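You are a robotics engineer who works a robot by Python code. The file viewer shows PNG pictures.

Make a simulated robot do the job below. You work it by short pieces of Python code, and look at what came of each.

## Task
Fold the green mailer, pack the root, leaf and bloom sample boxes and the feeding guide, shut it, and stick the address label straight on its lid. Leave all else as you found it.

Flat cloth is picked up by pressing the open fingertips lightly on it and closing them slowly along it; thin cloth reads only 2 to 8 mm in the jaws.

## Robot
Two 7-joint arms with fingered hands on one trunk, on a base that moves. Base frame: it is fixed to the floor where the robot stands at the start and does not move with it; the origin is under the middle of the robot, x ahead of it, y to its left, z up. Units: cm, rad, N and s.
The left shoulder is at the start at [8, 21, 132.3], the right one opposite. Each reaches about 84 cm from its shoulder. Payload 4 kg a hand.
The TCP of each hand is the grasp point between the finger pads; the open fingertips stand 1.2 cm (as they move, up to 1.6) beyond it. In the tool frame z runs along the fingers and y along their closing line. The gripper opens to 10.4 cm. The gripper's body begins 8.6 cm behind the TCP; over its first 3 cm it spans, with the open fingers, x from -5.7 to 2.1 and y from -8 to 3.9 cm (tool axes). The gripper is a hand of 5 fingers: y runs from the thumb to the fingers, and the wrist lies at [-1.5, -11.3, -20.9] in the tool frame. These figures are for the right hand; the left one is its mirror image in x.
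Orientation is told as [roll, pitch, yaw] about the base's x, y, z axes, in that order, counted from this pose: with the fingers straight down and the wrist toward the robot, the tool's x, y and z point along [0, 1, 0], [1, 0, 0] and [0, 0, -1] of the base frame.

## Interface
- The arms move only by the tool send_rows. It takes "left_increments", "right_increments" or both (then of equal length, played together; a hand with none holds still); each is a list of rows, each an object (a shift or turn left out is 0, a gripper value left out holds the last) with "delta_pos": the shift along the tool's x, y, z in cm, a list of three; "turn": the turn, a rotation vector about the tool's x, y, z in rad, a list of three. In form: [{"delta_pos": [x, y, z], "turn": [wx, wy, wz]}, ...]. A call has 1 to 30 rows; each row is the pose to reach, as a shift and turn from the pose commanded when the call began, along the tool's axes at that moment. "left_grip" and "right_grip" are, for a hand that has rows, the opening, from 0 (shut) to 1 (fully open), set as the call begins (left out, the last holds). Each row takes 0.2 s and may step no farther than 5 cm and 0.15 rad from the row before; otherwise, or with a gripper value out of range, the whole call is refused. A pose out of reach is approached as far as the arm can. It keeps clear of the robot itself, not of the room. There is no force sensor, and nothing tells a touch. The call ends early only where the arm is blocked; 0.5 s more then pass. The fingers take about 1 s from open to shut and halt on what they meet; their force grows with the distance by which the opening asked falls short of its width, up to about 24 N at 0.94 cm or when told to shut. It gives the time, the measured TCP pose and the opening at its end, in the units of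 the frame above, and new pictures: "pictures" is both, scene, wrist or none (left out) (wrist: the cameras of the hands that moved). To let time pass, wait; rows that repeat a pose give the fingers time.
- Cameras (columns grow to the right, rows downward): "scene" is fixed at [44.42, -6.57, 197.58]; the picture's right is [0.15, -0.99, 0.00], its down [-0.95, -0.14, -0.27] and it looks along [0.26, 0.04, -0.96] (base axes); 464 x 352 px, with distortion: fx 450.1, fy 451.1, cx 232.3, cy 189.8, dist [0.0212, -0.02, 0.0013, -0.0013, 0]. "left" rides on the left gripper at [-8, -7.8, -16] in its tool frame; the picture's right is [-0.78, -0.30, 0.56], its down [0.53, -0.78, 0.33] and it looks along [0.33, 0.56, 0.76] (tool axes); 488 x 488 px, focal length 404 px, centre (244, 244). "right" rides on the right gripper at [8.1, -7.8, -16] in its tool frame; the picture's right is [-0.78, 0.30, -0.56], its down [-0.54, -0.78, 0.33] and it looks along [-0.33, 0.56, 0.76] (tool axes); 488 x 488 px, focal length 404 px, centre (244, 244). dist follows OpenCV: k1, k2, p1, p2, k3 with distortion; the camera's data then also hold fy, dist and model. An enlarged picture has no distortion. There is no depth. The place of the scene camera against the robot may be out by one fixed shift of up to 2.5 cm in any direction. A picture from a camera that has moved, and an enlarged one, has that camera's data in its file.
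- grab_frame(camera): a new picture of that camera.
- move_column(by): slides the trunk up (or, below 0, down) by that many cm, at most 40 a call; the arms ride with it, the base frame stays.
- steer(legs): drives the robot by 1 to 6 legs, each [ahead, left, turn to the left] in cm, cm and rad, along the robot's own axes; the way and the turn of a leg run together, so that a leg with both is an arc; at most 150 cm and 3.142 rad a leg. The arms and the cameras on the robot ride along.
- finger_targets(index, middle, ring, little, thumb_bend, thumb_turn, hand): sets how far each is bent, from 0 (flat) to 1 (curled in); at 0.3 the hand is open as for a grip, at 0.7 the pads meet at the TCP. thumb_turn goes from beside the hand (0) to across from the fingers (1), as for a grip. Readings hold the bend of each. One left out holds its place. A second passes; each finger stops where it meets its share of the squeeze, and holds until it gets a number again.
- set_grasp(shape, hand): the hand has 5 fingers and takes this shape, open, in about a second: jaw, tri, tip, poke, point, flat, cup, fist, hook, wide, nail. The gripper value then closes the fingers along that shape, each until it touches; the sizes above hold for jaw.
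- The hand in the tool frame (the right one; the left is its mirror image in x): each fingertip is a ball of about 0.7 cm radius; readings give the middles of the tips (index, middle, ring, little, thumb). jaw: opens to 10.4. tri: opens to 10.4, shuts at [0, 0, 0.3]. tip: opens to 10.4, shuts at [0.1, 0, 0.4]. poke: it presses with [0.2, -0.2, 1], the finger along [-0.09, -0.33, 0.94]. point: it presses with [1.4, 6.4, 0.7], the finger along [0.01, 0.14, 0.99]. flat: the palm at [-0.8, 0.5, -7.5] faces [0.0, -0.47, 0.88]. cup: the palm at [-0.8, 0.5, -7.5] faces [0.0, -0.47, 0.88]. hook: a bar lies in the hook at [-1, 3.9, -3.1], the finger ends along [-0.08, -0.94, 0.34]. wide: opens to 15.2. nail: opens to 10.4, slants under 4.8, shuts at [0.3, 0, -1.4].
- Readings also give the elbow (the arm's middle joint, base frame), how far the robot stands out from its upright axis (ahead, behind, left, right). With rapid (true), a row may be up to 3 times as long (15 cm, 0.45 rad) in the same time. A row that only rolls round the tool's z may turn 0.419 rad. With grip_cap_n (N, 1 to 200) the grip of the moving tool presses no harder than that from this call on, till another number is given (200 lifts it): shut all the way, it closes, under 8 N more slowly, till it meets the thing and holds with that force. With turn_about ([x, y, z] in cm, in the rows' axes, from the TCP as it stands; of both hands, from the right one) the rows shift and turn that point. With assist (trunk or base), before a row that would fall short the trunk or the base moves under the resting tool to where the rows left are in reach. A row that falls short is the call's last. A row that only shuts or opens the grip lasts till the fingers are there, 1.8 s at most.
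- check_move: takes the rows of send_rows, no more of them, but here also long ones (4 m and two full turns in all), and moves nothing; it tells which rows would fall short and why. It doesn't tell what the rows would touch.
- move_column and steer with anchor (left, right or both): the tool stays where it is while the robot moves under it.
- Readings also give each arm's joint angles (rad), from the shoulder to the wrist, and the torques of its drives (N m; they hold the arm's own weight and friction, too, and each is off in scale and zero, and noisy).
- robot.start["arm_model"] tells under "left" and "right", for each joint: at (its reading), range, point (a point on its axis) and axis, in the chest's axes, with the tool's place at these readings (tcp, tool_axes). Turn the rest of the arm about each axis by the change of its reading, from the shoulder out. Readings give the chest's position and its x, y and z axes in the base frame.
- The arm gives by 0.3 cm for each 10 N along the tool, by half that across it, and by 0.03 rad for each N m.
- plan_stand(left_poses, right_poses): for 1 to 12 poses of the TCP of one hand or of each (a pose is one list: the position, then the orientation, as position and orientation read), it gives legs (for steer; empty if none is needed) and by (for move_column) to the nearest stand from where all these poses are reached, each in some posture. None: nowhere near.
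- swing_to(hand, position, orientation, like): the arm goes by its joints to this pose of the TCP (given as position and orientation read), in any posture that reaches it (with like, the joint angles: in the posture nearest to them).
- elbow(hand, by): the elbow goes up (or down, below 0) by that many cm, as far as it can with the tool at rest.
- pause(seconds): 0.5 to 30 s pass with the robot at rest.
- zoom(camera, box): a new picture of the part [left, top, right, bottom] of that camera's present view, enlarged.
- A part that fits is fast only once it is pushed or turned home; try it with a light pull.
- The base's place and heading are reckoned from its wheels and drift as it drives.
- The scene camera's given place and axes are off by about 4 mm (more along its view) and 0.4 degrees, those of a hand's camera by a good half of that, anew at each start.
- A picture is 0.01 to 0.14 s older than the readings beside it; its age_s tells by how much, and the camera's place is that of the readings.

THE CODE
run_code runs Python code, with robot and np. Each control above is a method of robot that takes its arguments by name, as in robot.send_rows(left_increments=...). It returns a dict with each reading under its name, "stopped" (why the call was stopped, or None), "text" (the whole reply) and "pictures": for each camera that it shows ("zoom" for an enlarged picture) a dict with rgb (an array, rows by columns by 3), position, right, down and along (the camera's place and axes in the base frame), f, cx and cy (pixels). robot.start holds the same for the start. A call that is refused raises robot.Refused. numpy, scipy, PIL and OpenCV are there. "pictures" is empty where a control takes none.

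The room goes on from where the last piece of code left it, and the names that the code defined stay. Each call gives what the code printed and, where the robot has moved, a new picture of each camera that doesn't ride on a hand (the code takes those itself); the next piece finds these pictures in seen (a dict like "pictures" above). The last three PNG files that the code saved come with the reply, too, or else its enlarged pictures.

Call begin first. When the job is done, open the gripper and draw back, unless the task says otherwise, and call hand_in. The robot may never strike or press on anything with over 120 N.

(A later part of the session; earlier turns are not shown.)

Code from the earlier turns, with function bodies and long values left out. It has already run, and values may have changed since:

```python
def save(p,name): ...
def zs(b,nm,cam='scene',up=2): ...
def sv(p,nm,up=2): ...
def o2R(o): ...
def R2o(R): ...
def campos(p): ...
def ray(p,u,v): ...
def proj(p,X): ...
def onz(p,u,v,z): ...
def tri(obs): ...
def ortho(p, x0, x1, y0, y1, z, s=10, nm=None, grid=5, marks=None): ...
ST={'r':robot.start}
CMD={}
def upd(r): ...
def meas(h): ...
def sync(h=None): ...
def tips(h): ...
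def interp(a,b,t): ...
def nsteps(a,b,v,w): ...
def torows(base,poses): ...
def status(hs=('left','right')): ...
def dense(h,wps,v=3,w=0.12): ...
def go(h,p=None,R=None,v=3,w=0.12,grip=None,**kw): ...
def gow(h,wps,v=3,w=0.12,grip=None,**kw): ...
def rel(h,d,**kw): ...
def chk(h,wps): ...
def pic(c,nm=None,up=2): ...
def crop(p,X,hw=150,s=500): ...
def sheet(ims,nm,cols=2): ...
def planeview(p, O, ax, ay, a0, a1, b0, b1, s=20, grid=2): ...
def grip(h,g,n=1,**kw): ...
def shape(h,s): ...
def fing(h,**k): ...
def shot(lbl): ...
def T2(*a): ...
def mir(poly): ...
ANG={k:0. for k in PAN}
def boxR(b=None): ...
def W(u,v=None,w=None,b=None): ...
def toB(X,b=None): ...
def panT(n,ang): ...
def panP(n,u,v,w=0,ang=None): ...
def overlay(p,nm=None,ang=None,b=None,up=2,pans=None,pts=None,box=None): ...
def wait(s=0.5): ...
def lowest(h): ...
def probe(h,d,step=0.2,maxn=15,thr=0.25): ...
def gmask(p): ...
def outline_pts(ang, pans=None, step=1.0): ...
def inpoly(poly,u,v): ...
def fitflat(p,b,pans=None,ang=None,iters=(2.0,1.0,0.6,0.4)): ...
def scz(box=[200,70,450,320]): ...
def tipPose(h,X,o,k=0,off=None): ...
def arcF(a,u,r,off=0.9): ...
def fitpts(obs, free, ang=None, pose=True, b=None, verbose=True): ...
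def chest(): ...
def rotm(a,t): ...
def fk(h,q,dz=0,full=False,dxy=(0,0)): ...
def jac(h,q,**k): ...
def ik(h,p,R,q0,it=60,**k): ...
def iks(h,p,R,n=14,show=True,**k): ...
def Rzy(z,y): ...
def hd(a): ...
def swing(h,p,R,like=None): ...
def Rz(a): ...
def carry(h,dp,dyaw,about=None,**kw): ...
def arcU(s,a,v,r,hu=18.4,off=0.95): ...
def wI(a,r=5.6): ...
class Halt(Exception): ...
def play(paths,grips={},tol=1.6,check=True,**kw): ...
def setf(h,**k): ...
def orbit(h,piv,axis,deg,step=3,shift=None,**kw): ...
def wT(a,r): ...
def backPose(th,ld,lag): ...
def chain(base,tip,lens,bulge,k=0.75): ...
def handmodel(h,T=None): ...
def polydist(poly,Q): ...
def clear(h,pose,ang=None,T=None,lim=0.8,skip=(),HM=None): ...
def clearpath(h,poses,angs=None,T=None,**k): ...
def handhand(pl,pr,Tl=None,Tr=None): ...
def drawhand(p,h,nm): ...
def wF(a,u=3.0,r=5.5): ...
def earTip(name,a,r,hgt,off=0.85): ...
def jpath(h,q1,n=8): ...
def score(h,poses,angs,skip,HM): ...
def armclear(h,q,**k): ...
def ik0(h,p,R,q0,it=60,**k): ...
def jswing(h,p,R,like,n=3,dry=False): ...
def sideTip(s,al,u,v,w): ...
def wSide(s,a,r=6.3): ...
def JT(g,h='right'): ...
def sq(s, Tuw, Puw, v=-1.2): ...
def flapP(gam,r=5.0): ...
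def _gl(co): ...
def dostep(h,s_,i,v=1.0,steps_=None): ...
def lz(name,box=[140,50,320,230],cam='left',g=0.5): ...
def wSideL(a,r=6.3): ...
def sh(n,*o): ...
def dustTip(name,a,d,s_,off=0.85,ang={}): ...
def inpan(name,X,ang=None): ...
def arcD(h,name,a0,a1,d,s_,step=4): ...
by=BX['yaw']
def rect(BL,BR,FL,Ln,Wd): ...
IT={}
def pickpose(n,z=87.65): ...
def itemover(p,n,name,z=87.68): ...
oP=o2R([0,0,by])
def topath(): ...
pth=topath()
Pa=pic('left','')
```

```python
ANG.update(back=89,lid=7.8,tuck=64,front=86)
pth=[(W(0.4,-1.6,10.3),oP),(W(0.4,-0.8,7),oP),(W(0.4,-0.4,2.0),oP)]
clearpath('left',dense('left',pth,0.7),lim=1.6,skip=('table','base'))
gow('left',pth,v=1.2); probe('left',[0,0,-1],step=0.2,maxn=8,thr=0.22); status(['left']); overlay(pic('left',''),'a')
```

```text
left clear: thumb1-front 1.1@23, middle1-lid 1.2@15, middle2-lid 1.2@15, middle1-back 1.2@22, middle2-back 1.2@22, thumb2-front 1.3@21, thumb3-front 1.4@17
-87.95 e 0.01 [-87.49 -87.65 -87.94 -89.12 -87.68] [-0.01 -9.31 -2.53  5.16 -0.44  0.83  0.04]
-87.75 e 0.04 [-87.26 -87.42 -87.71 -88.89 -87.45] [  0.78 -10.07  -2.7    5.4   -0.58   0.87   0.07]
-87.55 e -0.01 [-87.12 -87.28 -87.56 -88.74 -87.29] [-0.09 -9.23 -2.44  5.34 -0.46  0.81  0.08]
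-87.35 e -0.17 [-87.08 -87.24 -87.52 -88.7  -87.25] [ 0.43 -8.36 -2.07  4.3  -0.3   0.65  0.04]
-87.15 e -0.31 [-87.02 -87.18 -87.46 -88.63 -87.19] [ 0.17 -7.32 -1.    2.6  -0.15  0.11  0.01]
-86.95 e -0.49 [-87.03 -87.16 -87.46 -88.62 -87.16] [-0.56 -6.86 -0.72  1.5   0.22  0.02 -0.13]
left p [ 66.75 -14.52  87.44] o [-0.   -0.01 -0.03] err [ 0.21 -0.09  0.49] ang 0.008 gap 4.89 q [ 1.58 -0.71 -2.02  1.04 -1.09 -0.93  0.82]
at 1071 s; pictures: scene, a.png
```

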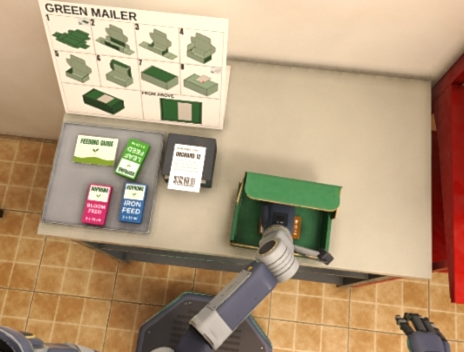

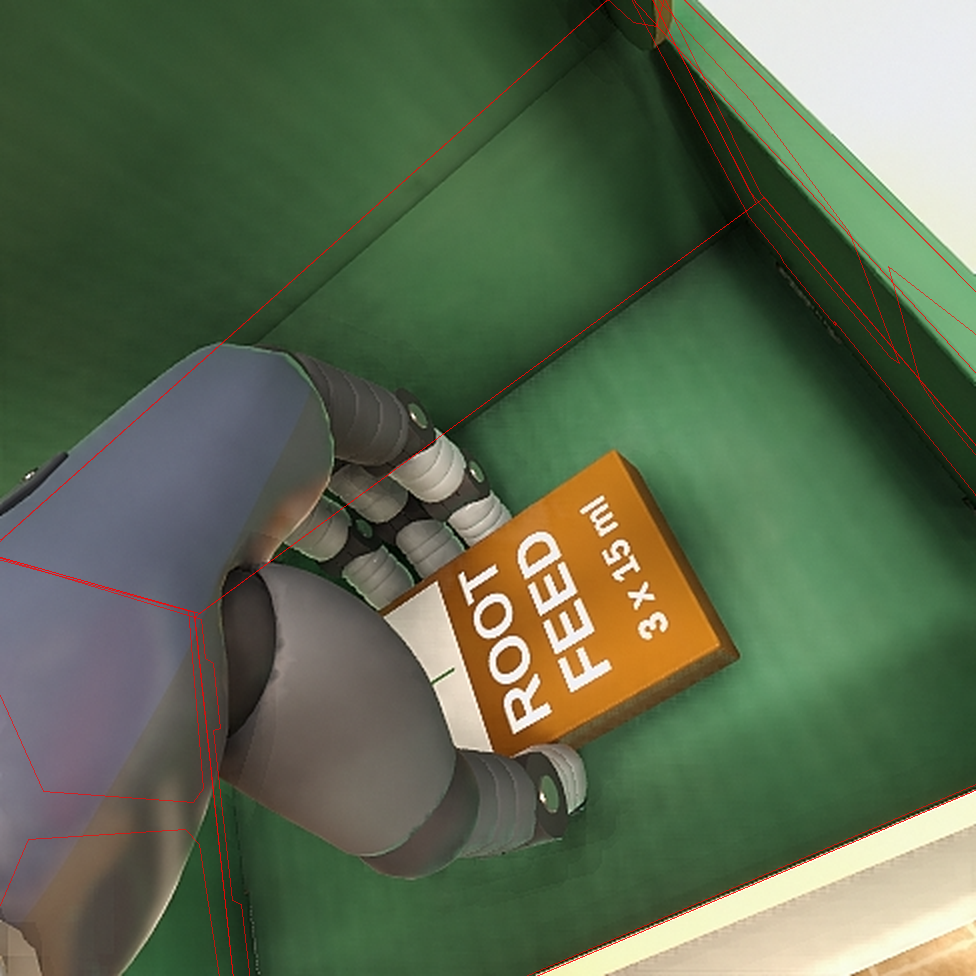

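```python
go('left',np.r_[CMD['left'][0][:2],87.5],None,v=0.5); grip('left',0.62); wait(0.5)
outp=[(W(0.4,-0.8,7),oP),(W(0.4,-1.8,10.3),oP),(W(-0.4,-9,12),oP)]
gow('left',outp[:2],v=1.2); overlay(pic('left',''),'a',pans=['base'])
pp=pickpose('leaf')
pth=outp[2:]+[(np.array([60,18,101]),o2R([0,0,-0.8])),(pp[0]+[-2,0,11],pp[1]),(pp[0]+[0,0,3],pp[1])]
clearpath('left',dense('left',pth,1),lim=2); print(chk('left',pth)[:200])
gow('left',pth,v=3); wait(0.5); status(['left']); print(tips('left')); itemover(pic('left',''),'leaf','b',z=87.85)
```

```text
left clear: middle3-tray 0.0@66, index3-tray 0.1@66, thumb3-tray 0.2@66, ring3-tray 0.3@66, middle2-tray 1.1@66, index2-tray 1.4@66, ring2-tray 1.5@66, middle1-dustL 1.6@18, middle2-dustL 1.6@18, little3-tray 1.7@66, thumb2-tray 1.7@66, ring1-dustL 1.8@16, ring2-dustL 1.8@16
every row is in reach
left fingertips at the last pose, as now bent (base frame): [[76.6, 21.8, 90.2], [78.2, 21.3, 90.2], [79.9, 21.0, 90.6], [81.2, 20.3, 91.8], [79.0, 29.3, 90.3]]
left p [78.33 25.31 90.64] o [-0.   0.  -1.8] err [ 0.41 -0.26 -0.01] ang 0.004 gap 6.39 q [ 0.45  0.92 -0.71  0.59  1.16 -1.62 -1.91]
[[76.81 21.62 90.24]
 [78.41 21.25 90.19]
 [80.13 20.86 90.49]
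 [81.49 20.23 91.82]
 [79.31 29.19 90.37]]
at 1087 s; pictures: scene, a.png, b.png
```

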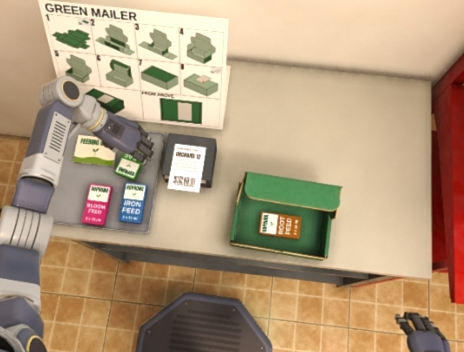

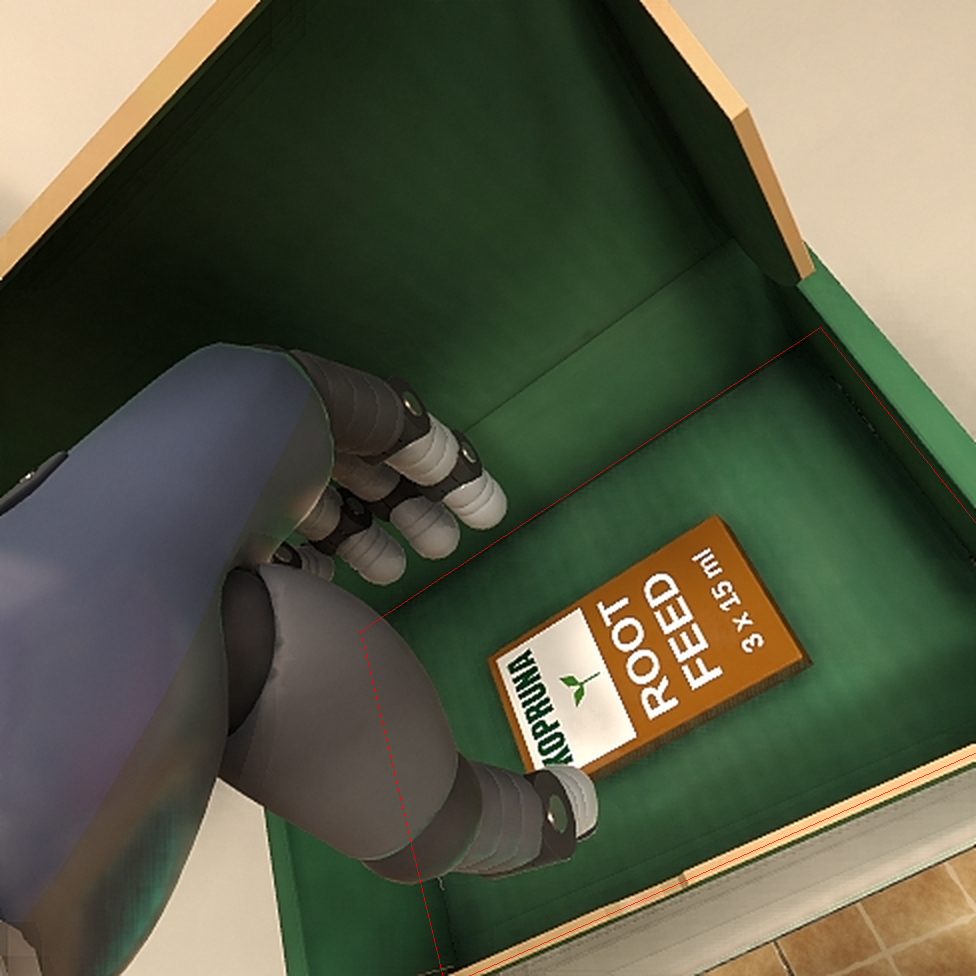

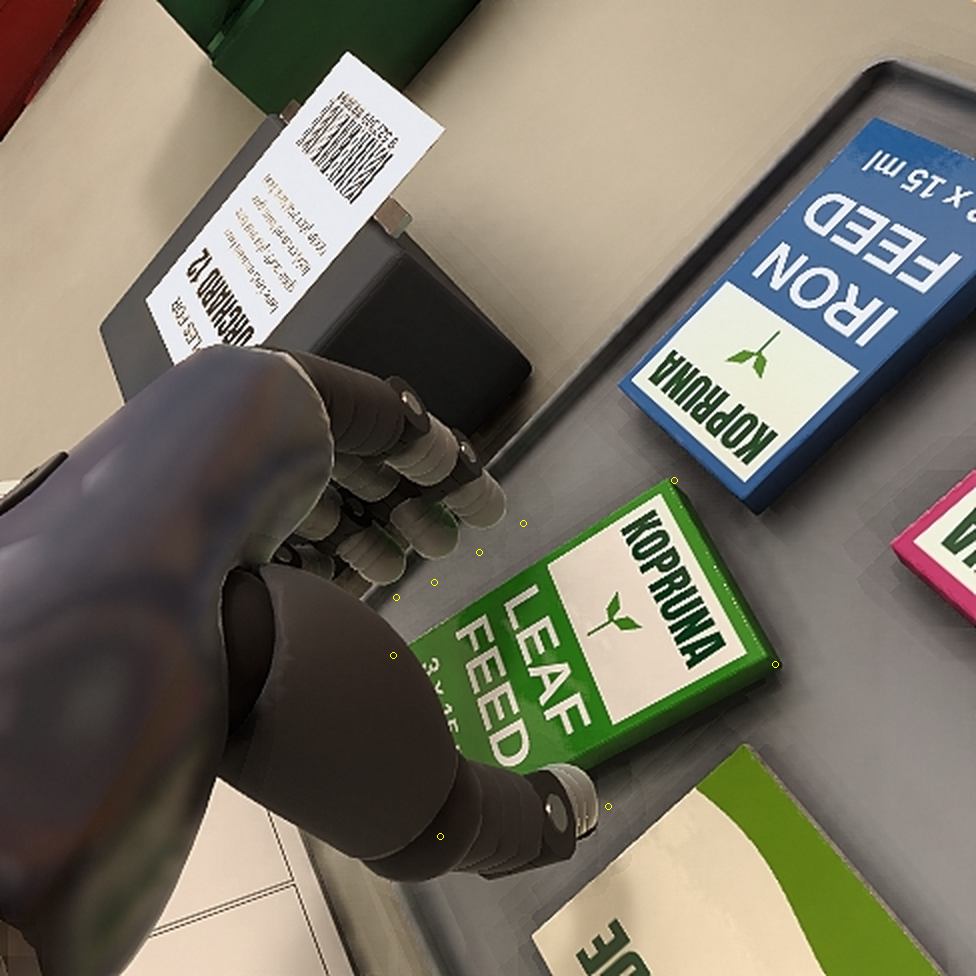

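```python
def pickdown(pp,cap=10):
    go('left',np.r_[CMD['left'][0][:2],88.15],None,v=0.8); probe('left',[0,0,-1],step=0.2,maxn=7,thr=0.2)
    zc=meas('left')[0][2]; go('left',np.r_[CMD['left'][0][:2],zc+0.0],None,v=0.5)
    grip('left',0.0,grip_cap_n=cap); wait(0.5); status(['left']); print(np.round(ST['r']['left_fingertips'],2))
    rel('left',[0,0,3],v=0.8); status(['left'])
pickdown(pp); pic('left','a')
```

```text
-87.95 e 0.06 [-87.5  -87.45 -87.75 -89.08 -87.61] [ 0.03 13.5   1.29  4.58  0.61 -0.34  0.04]
-87.75 e 0.15 [-87.21 -87.16 -87.46 -88.79 -87.32] [-0.25 13.73  1.29  3.95  0.59 -0.33 -0.07]
-87.55 e -0.10 [-87.27 -87.25 -87.52 -88.85 -87.36] [-0.86 13.52  1.5   3.64  0.54 -0.02 -0.08]
left p [78.16 25.37 87.53] o [-0.   0.  -1.8] err [ 0.24 -0.2  -0.12] ang 0.003 gap 4.93 q [ 0.41  0.92 -0.7   0.48  1.16 -1.56 -1.99]
[[-0.56  3.15  0.4 ]
 [ 1.16  3.16  0.45]
 [ 2.77  3.26 -0.08]
 [ 4.15  2.95 -1.19]
 [ 0.03 -3.27  0.38]]
left p [78.09 25.39 90.63] o [-0.   0.  -1.8] err [ 0.17 -0.18 -0.02] ang 0.005 gap 4.95 q [ 0.46  0.92 -0.73  0.61  1.18 -1.62 -1.91]
at 1097 s; pictures: scene, a.png
```

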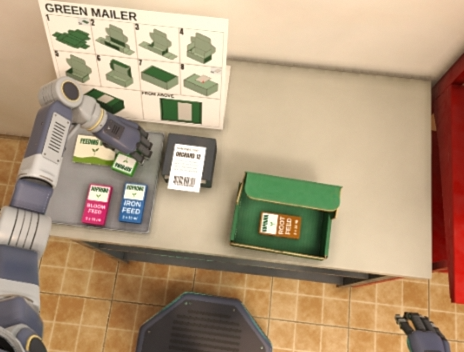

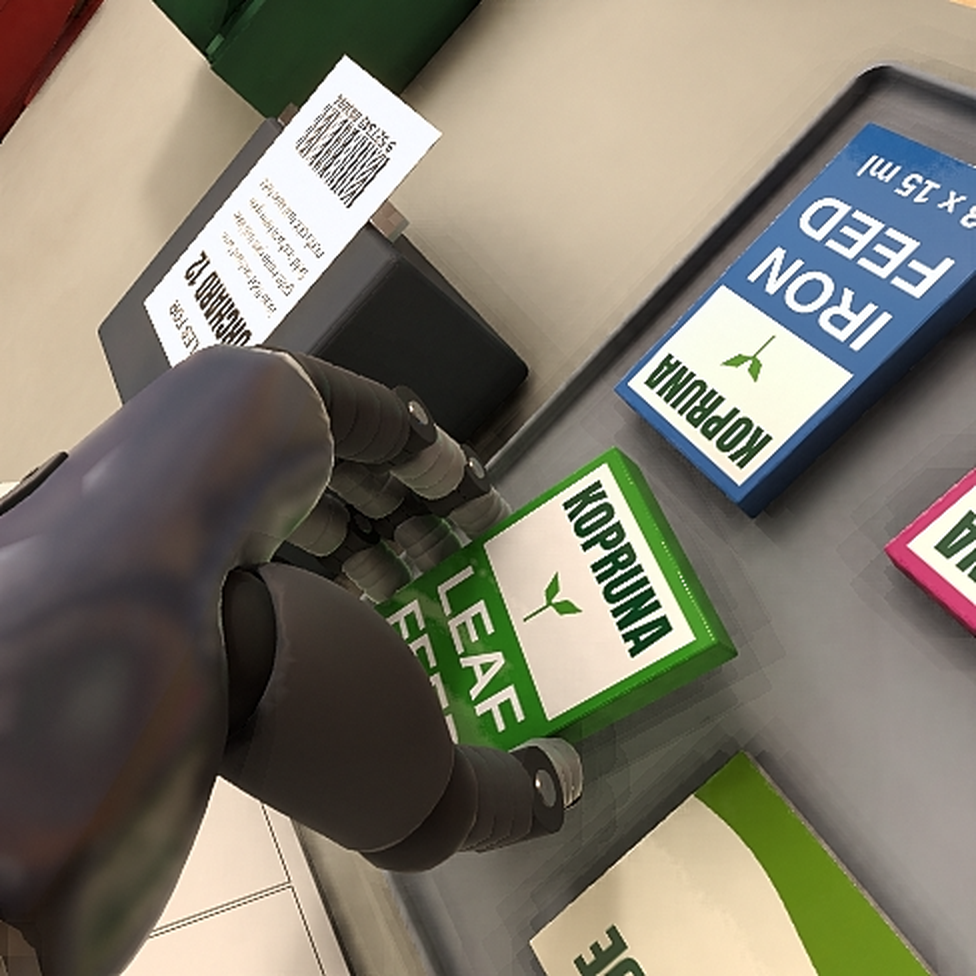

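```python
def place(w0,g_open=0.62,v0=-0.4):
    pth=topath(); clearpath('left',dense('left',pth,1)[3:],lim=1.5)
    gow('left',pth,v=2.5,w=0.1)
    pth=[(W(0.4,-1.6,10.3),oP),(W(0.4,min(-0.8,v0),max(7,w0+2)),oP),(W(0.4,v0,w0+0.8),oP)]
    clearpath('left',dense('left',pth,0.7),lim=1.2,skip=('table','base'))
    gow('left',pth,v=1.2); probe('left',[0,0,-1],step=0.2,maxn=9,thr=0.25); status(['left'])
    go('left',np.r_[CMD['left'][0][:2],meas('left')[0][2]],None,v=0.5); pic('left','a')
place(2.8)
```

```text
left clear: ok
  left clear: middle1-back 1.2@20, middle2-back 1.2@20
-89.55 e 0.17 [-88.99 -89.03 -89.3  -90.58 -89.1 ] [ 0.17 -9.23 -2.34  4.96 -0.47  0.84  0.06]
-89.35 e 0.07 [-88.89 -88.93 -89.2  -90.48 -89.  ] [ 0.08 -9.25 -2.56  5.45 -0.35  0.87 -0.04]
-89.15 e 0.25 [-88.51 -88.55 -88.82 -90.1  -88.62] [-0.78 -9.18 -2.62  5.22 -0.37  0.86  0.03]
-88.95 e -0.11 [-88.67 -88.71 -88.97 -90.25 -88.78] [-0.02 -9.25 -2.04  4.49 -0.41  0.67  0.01]
-88.75 e -0.26 [-88.62 -88.66 -88.93 -90.21 -88.73] [ 0.96 -8.21 -1.75  3.44 -0.33  0.66  0.01]
left p [ 66.58 -14.67  89.01] o [-0.   -0.   -0.02] err [ 0.04 -0.24  0.26] ang 0.004 gap 4.89 q [ 1.57 -0.73 -2.02  1.08 -1.09 -0.96  0.79]
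at 1113 s; pictures: scene, a.png
```

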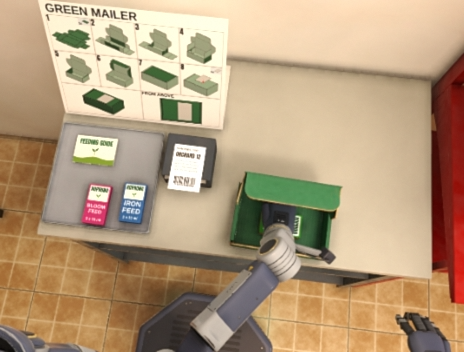

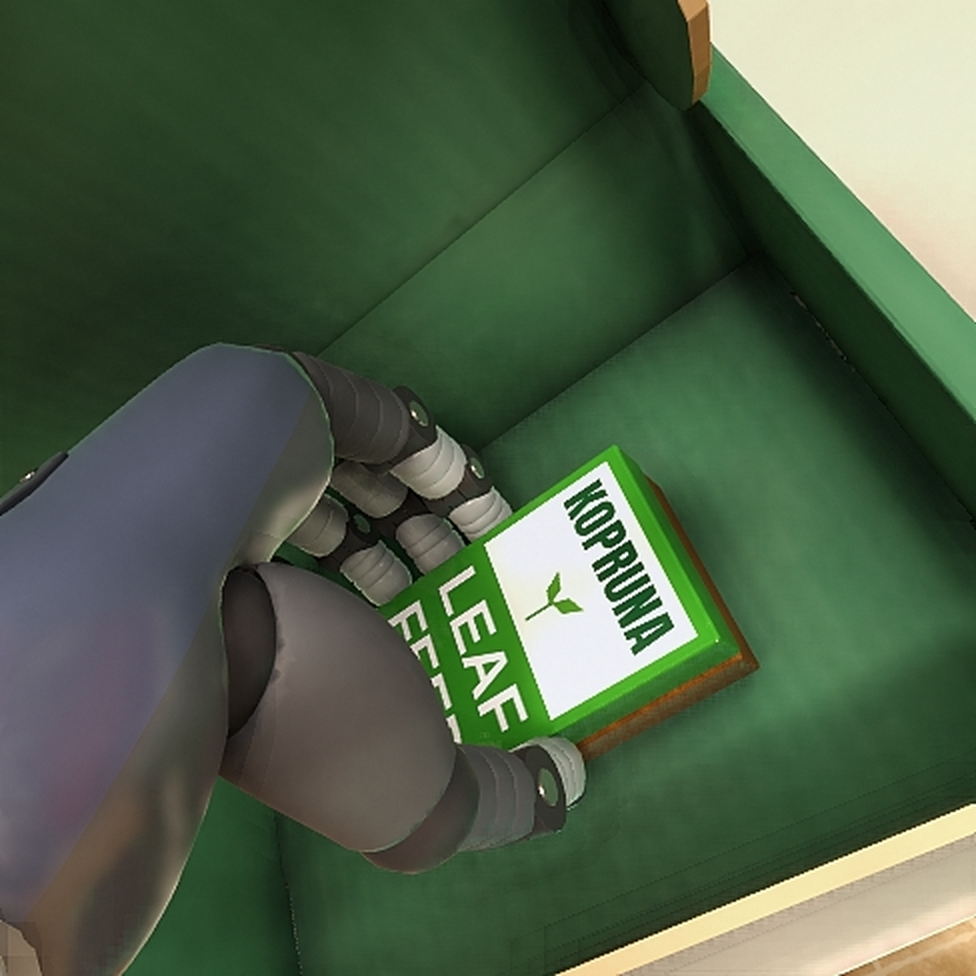

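```python
grip('left',0.62); wait(0.5)
gow('left',outp[:2],v=1.2); pic('left','a')
pp=pickpose('bloom')
pth=outp[2:]+[(np.array([58,18,101]),o2R([0,0,-0.8])),(pp[0]+[0,0,11],pp[1]),(pp[0]+[0,0,3],pp[1])]
clearpath('left',dense('left',pth,1),lim=1.5,skip=('tray',)); print(chk('left',pth)[:100])
gow('left',pth,v=3); wait(0.5); status(['left']); print(tips('left')); itemover(pic('left',''),'bloom','b',z=87.9)
```

```text
left clear: ok
every row is in reach
left fingertips at the last pose, as now bent (base frame): [[64.7, 28.1, 90.2
left p [65.45 31.93 90.35] o [-0.   -0.   -1.55] err [ 0.32 -0.23 -0.3 ] ang 0.005 gap 6.5 q [ 1.26  1.05 -1.77  1.28  1.79 -1.22 -1.64]
[[64.76 28.   89.97]
 [66.62 28.04 89.95]
 [68.35 28.07 90.4 ]
 [69.81 27.79 91.49]
 [65.35 35.91 90.02]]
at 1127 s; pictures: scene, a.png, b.png
```

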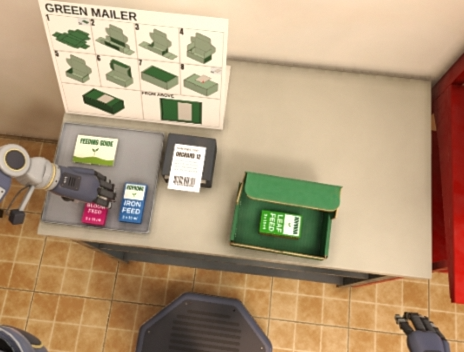

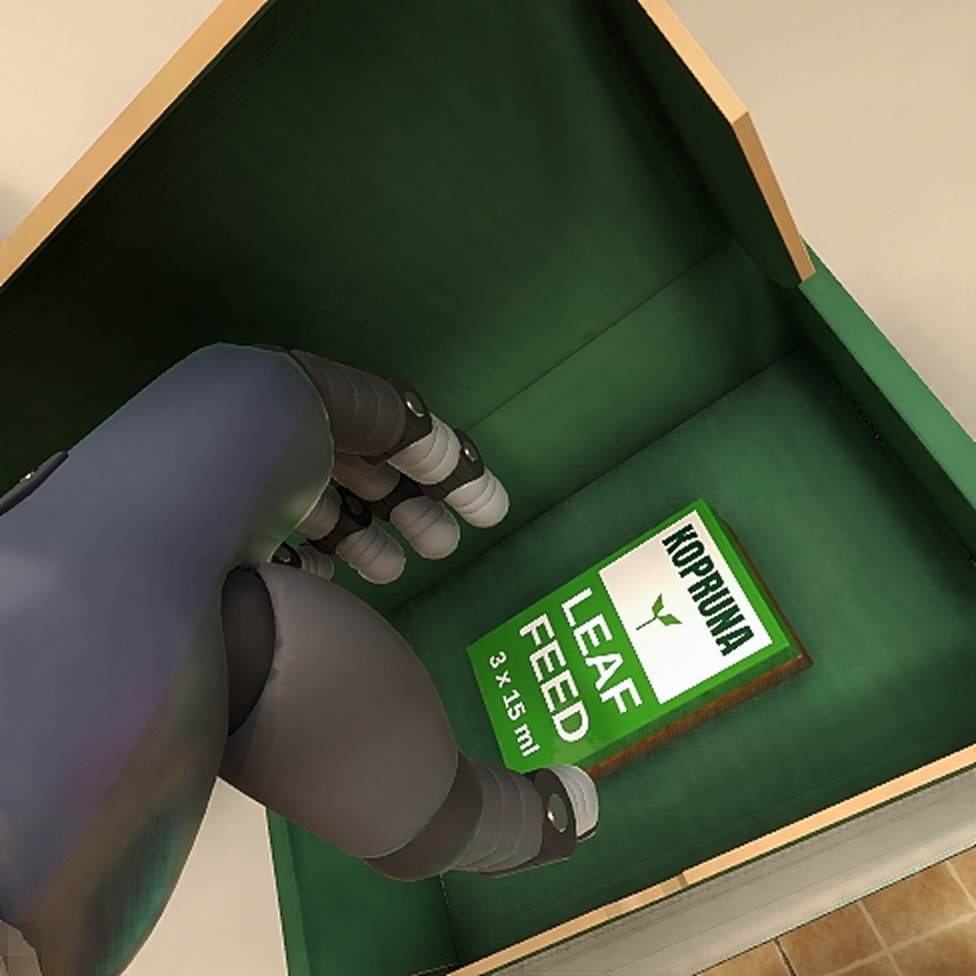

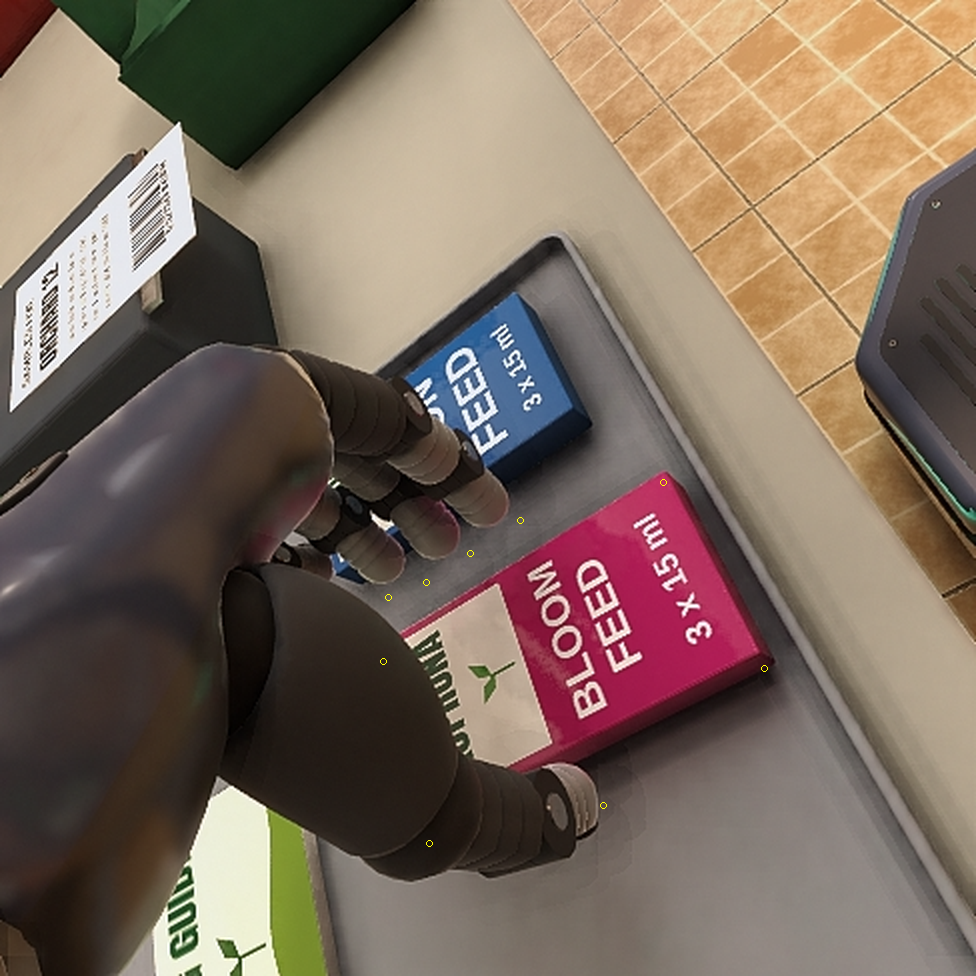

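```python
rel('left',[-0.2,-0.1,0],v=1)
pickdown(pp); pic('left','b')
assert 4.6<ST['r']['left_finger_gap']<5.4
place(4.35)
```

```text
-87.95 e 0.09 [-87.48 -87.46 -87.91 -89.   -87.53] [-0.22  9.88  3.34  2.58  0.6  -0.04 -0.01]
-87.75 e 0.01 [-87.36 -87.34 -87.79 -88.88 -87.41] [-0.15  9.94  3.3   2.51  0.61 -0.08 -0.03]
-87.55 e 0.04 [-87.13 -87.12 -87.57 -88.67 -87.17] [-0.36  9.61  2.74  1.99  0.34 -0.02 -0.06]
-87.35 e -0.15 [-87.12 -87.11 -87.56 -88.66 -87.16] [0.14 9.   2.15 1.97 0.07 0.16 0.01]
left p [65.27 31.74 87.57] o [-0.   -0.01 -1.55] err [ 0.34 -0.32  0.07] ang 0.006 gap 5.28 q [ 1.25  0.99 -1.78  1.21  1.77 -1.2  -1.7 ]
[[-0.55  3.15  0.38]
 [ 1.14  3.35  0.39]
 [ 2.76  3.24 -0.01]
 [ 4.29  2.63 -1.23]
 [ 0.01 -3.61  0.34]]
left p [65.23 31.95 90.45] o [-0.   -0.   -1.55] err [ 0.3  -0.11 -0.05] ang 0.004 gap 4.93 q [ 1.27  1.05 -1.77  1.29  1.78 -1.23 -1.64]
  left clear: ok
  left clear: middle1-lid 1.1@18, middle2-lid 1.1@18
-91.10 e 0.13 [-90.52 -90.59 -90.92 -92.15 -90.6 ] [-0.66 12.24  2.24  4.54 -0.69  0.33  0.04]
-90.90 e 0.21 [-90.24 -90.31 -90.64 -91.87 -90.32] [-0.33 11.36  2.06  4.68 -0.78  0.28  0.08]
-90.70 e 0.07 [-90.18 -90.25 -90.58 -91.81 -90.26] [-0.37 12.36  2.2   4.78 -0.69  0.17  0.  ]
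-90.50 e 0.02 [-90.03 -90.1  -90.43 -91.66 -90.11] [-0.32 11.53  1.69  4.47 -0.78  0.25  0.06]
-90.30 e 0.01 [-89.84 -89.91 -90.24 -91.47 -89.92] [-0.48 10.89  1.75  4.64 -0.66  0.21  0.05]
-90.10 e -0.18 [-89.84 -89.9  -90.22 -91.46 -89.94] [-0.55  9.91  2.05  3.18 -0.43  0.24  0.08]
left p [ 66.54 -14.61  90.28] o [-0.   -0.   -0.02] err [-0.   -0.18  0.18] ang 0.004 gap 4.84 q [-0.46  0.7  -1.05  1.12 -0.04 -1.4   1.41]
at 1153 s; pictures: scene, b.png, a.png
```

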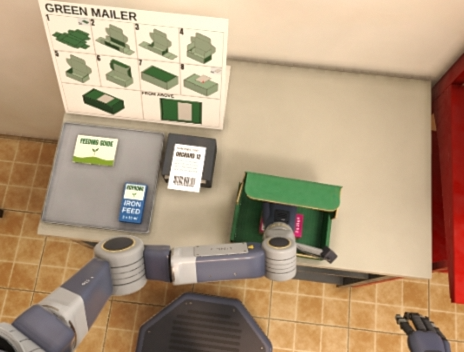

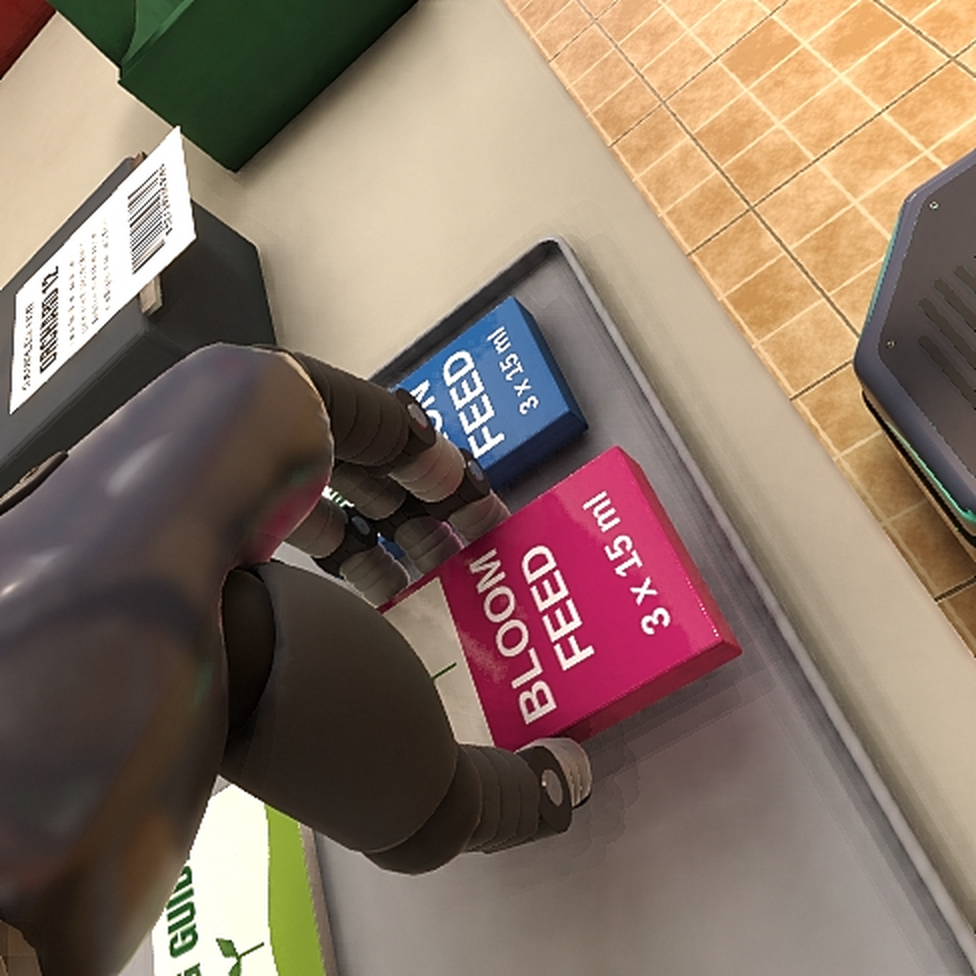

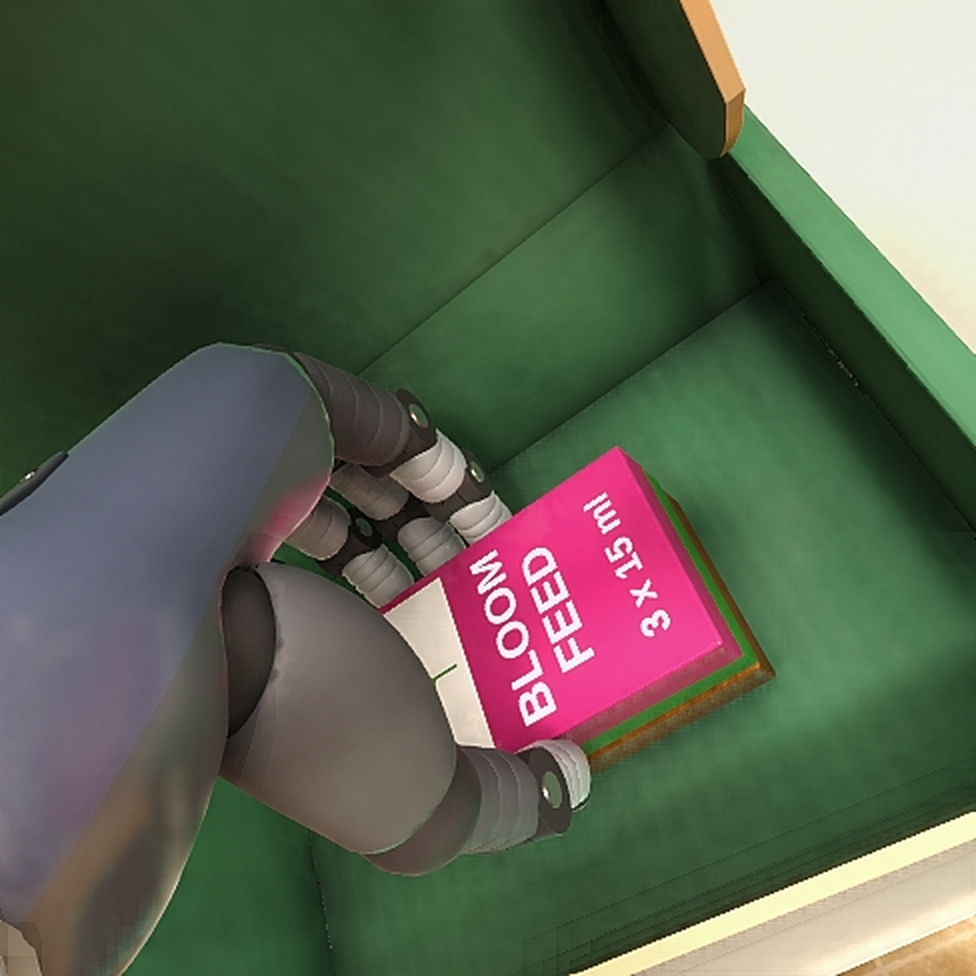

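```python
grip('left',0.62); wait(0.5)
gow('left',outp[1:2],v=1.2)
pp=pickpose('card')
pth=outp[2:]+[(np.array([58,18,102]),o2R([0,0,-0.3])),(pp[0]+[-3,0,11],pp[1]),(pp[0]+[0,0,3],pp[1])]
clearpath('left',dense('left',pth,1),lim=1.5,skip=('tray',)); print(chk('left',pth)[:100])
gow('left',pth[:2],v=3); gow('left',pth[2:],v=2.5,grip=0.85); wait(0.5); status(['left']); print(tips('left')); itemover(pic('left',''),'card','b',z=86.9)
```

```text
left clear: ok
every row is in reach
left fingertips at the last pose, as now bent (base frame): [[83.6, 34.3, 90.2
left p [79.8  34.76 90.41] o [-0.    0.    0.03] err [ 0.31 -0.21 -0.24] ang 0.007 gap 8.96 q [ 1.14  0.94 -1.67  1.35  0.68 -0.77  0.48]
[[85.02 34.23 89.98]
 [84.89 35.96 90.03]
 [84.88 37.6  90.36]
 [84.79 39.22 91.96]
 [74.61 34.56 90.19]]
at 1168 s; pictures: scene, b.png
```

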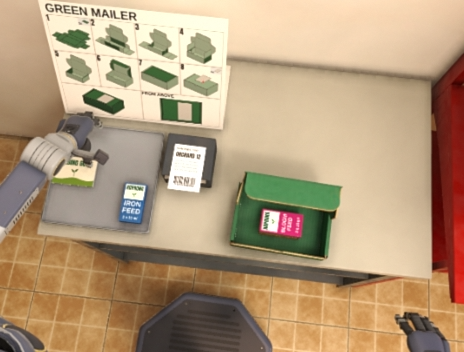

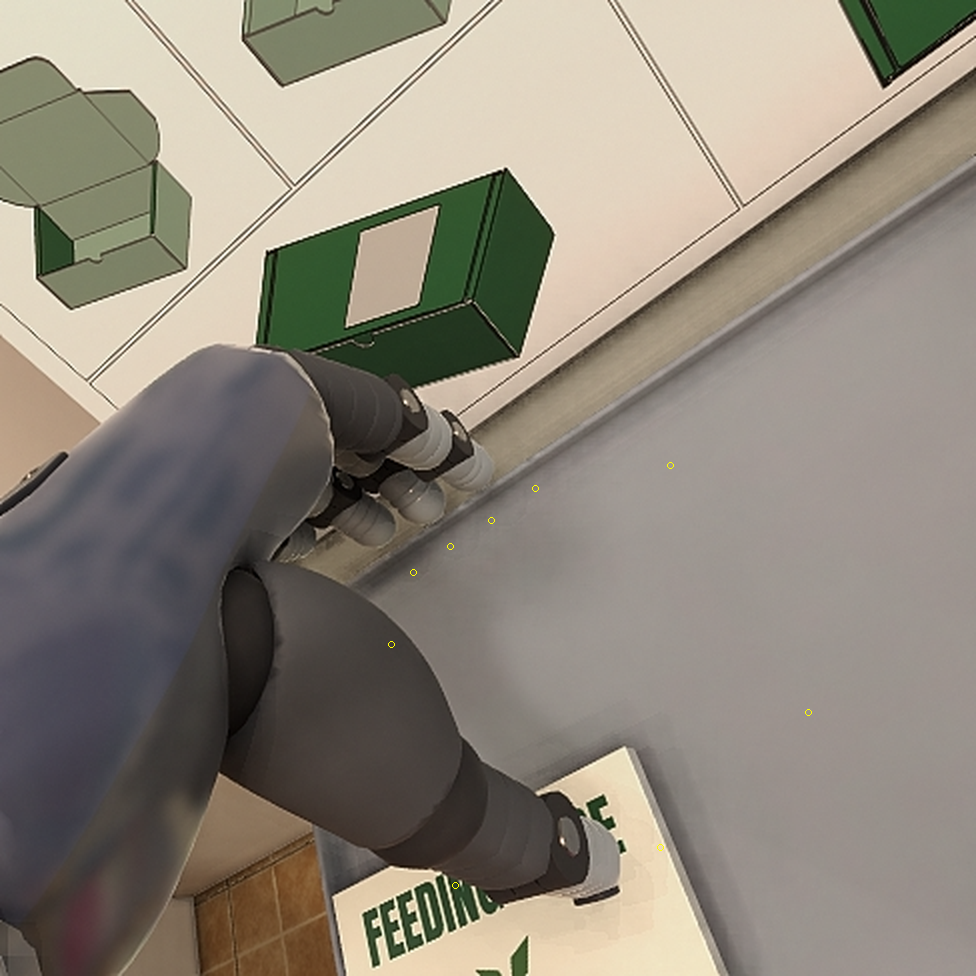

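```python
gow('left',[(pp[0]+[-2,0,9],pp[1]),(np.array([60,42,100.]),o2R([0,-0.1,0.1]))],v=2); wait(0.5)
L7=pic('left','a'); S2=scz([30,115,230,245]); sv(S2,'b',2); status()
```

```text
left p [60.33 41.84 99.82] o [ 0.   -0.1   0.09] err [ 0.33 -0.16 -0.18] ang 0.007 gap 8.96 q [ 1.86  1.51 -2.19  2.05  0.53 -0.45  0.92]
right p [ 42.23 -41.78  97.89] o [ 0.  -0.   0.1] err [ 0.23  0.22 -0.11] ang 0.004 gap 9.72 q [-0.22 -0.45  1.57  1.94  1.1  -1.67 -1.14]
at 1175 s; pictures: scene, a.png, b.png
```

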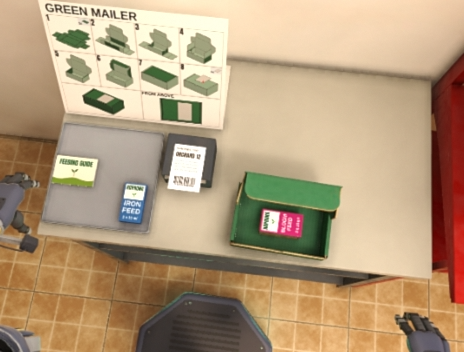

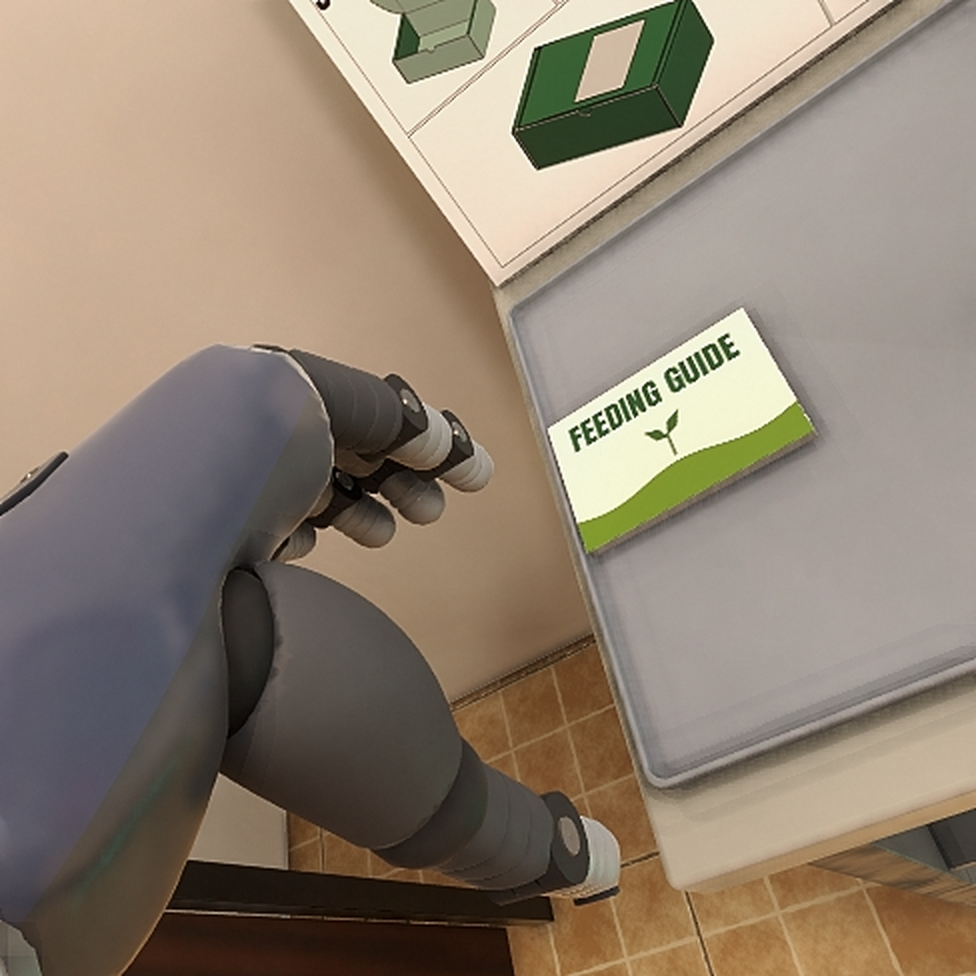

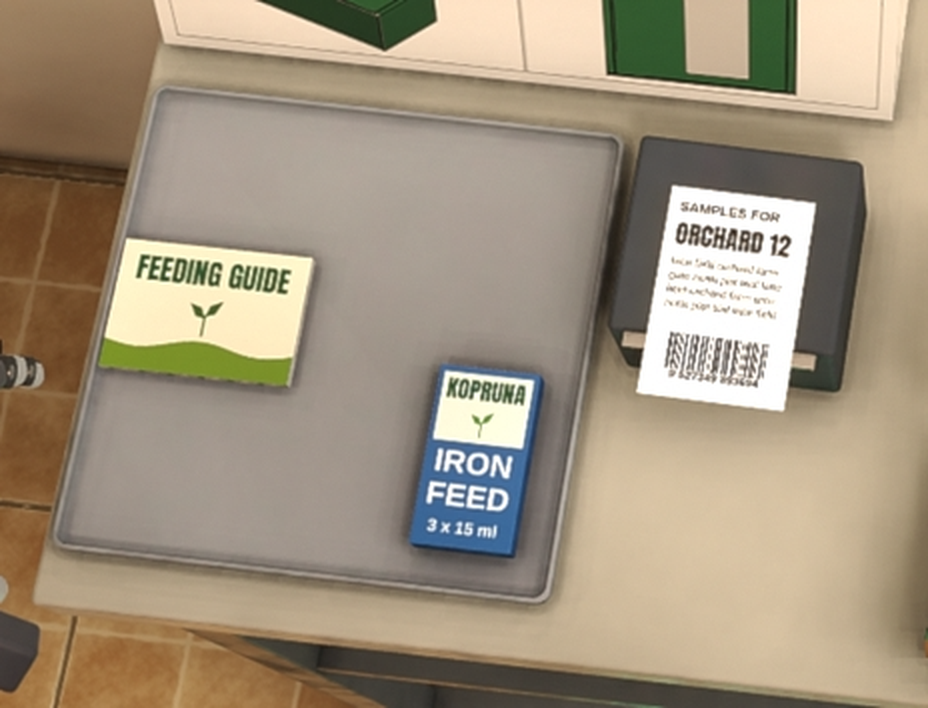

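```python
cBL=onz(L7,549/2,424/2,87.55); cBR=onz(L7,742/2,307/2,86.9); cFR=onz(L7,812/2,431/2,86.9); cFL=onz(L7,587/2,553/2,87.55); print(np.round([cBL,cBR,cFR,cFL],2))
print(np.round([onz(S2,128/2,238/2,87.55),onz(S2,313/2,258/2,86.9),onz(S2,290/2,386/2,86.9),onz(S2,99/2,366/2,87.55)],2))
IT['card']=rect(cBL,cBR,cFL,7.3,10.4); pp=pickpose('card')
pth=[(pp[0]+[-2,0,9],pp[1]),(pp[0]+[-0.3,0,3],pp[1])]; print(chk('left',pth)[:100])
gow('left',pth,v=2); wait(0.5); status(['left']); print(tips('left')); itemover(pic('left',''),'card','b',z=86.9)
```

```text
[[76.16 44.5  87.55]
 [76.86 34.58 86.9 ]
 [69.57 34.46 86.9 ]
 [68.85 44.43 87.55]]
[[76.21 45.04 87.55]
 [76.74 34.83 86.9 ]
 [69.31 34.42 86.9 ]
 [68.75 44.77 87.55]]
[72.79 39.4 ] 1.7180911876929235 7.308900833527056 9.943914714077113
every row is in reach
left fingertips at the last pose, as now bent (base frame): [[77.9, 38.4, 90.2
left p [72.73 38.72 90.6 ] o [0.   0.   0.03] err [ 0.23 -0.28 -0.05] ang 0.004 gap 8.96 q [ 1.28  1.31 -2.16  1.55  0.65 -0.48  0.94]
[[77.95 38.2  90.18]
 [77.82 39.92 90.24]
 [77.81 41.56 90.58]
 [77.72 43.17 92.2 ]
 [67.54 38.53 90.37]]
at 1181 s; pictures: scene, b.png
```

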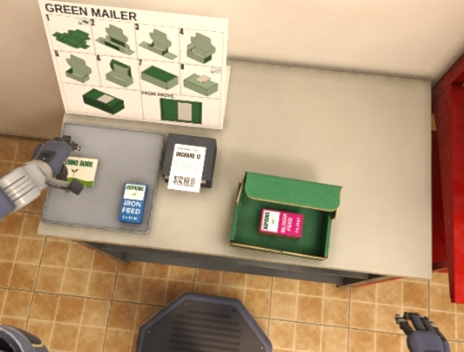

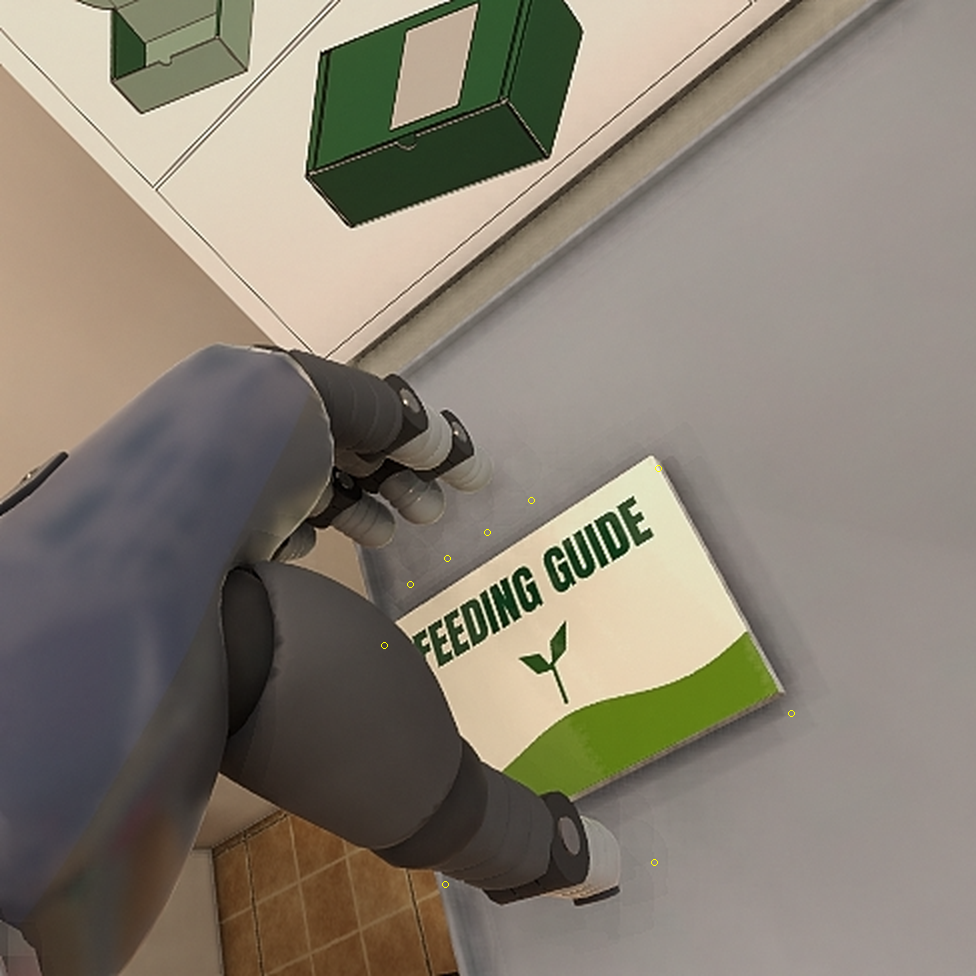

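```python
rel('left',[0.4,0.55,0],v=1)
go('left',np.r_[CMD['left'][0][:2],88.15],None,v=0.8); probe('left',[0,0,-1],step=0.2,maxn=7,thr=0.25)
zc=meas('left')[0][2]; go('left',np.r_[CMD['left'][0][:2],zc-0.05],None,v=0.5)
grip('left',0.55,grip_cap_n=7); wait(1.0); status(['left']); print(np.round(ST['r']['left_fingertips'],2),np.round(tips('left'),2)); pic('left','a')
```

```text
-87.95 e -0.06 [-87.59 -87.65 -87.99 -89.61 -87.78] [-0.4  10.93  3.95  1.11 -0.29  0.52  0.05]
left p [73.32 39.44 88.04] o [ 0.   -0.    0.03] err [ 0.42 -0.11  0.08] ang 0.006 gap 5.57 q [ 1.27  1.25 -2.17  1.46  0.63 -0.43  0.92]
[[-0.68  3.38  0.52]
 [ 1.16  3.66  0.32]
 [ 2.74  2.98  0.02]
 [ 4.23  3.1  -1.09]
 [ 0.02 -3.57  0.21]] [[76.72 38.86 87.53]
 [76.95 40.7  87.74]
 [76.22 42.26 88.04]
 [76.3  43.75 89.16]
 [69.75 39.36 87.82]]
at 1190 s; pictures: scene, a.png
```

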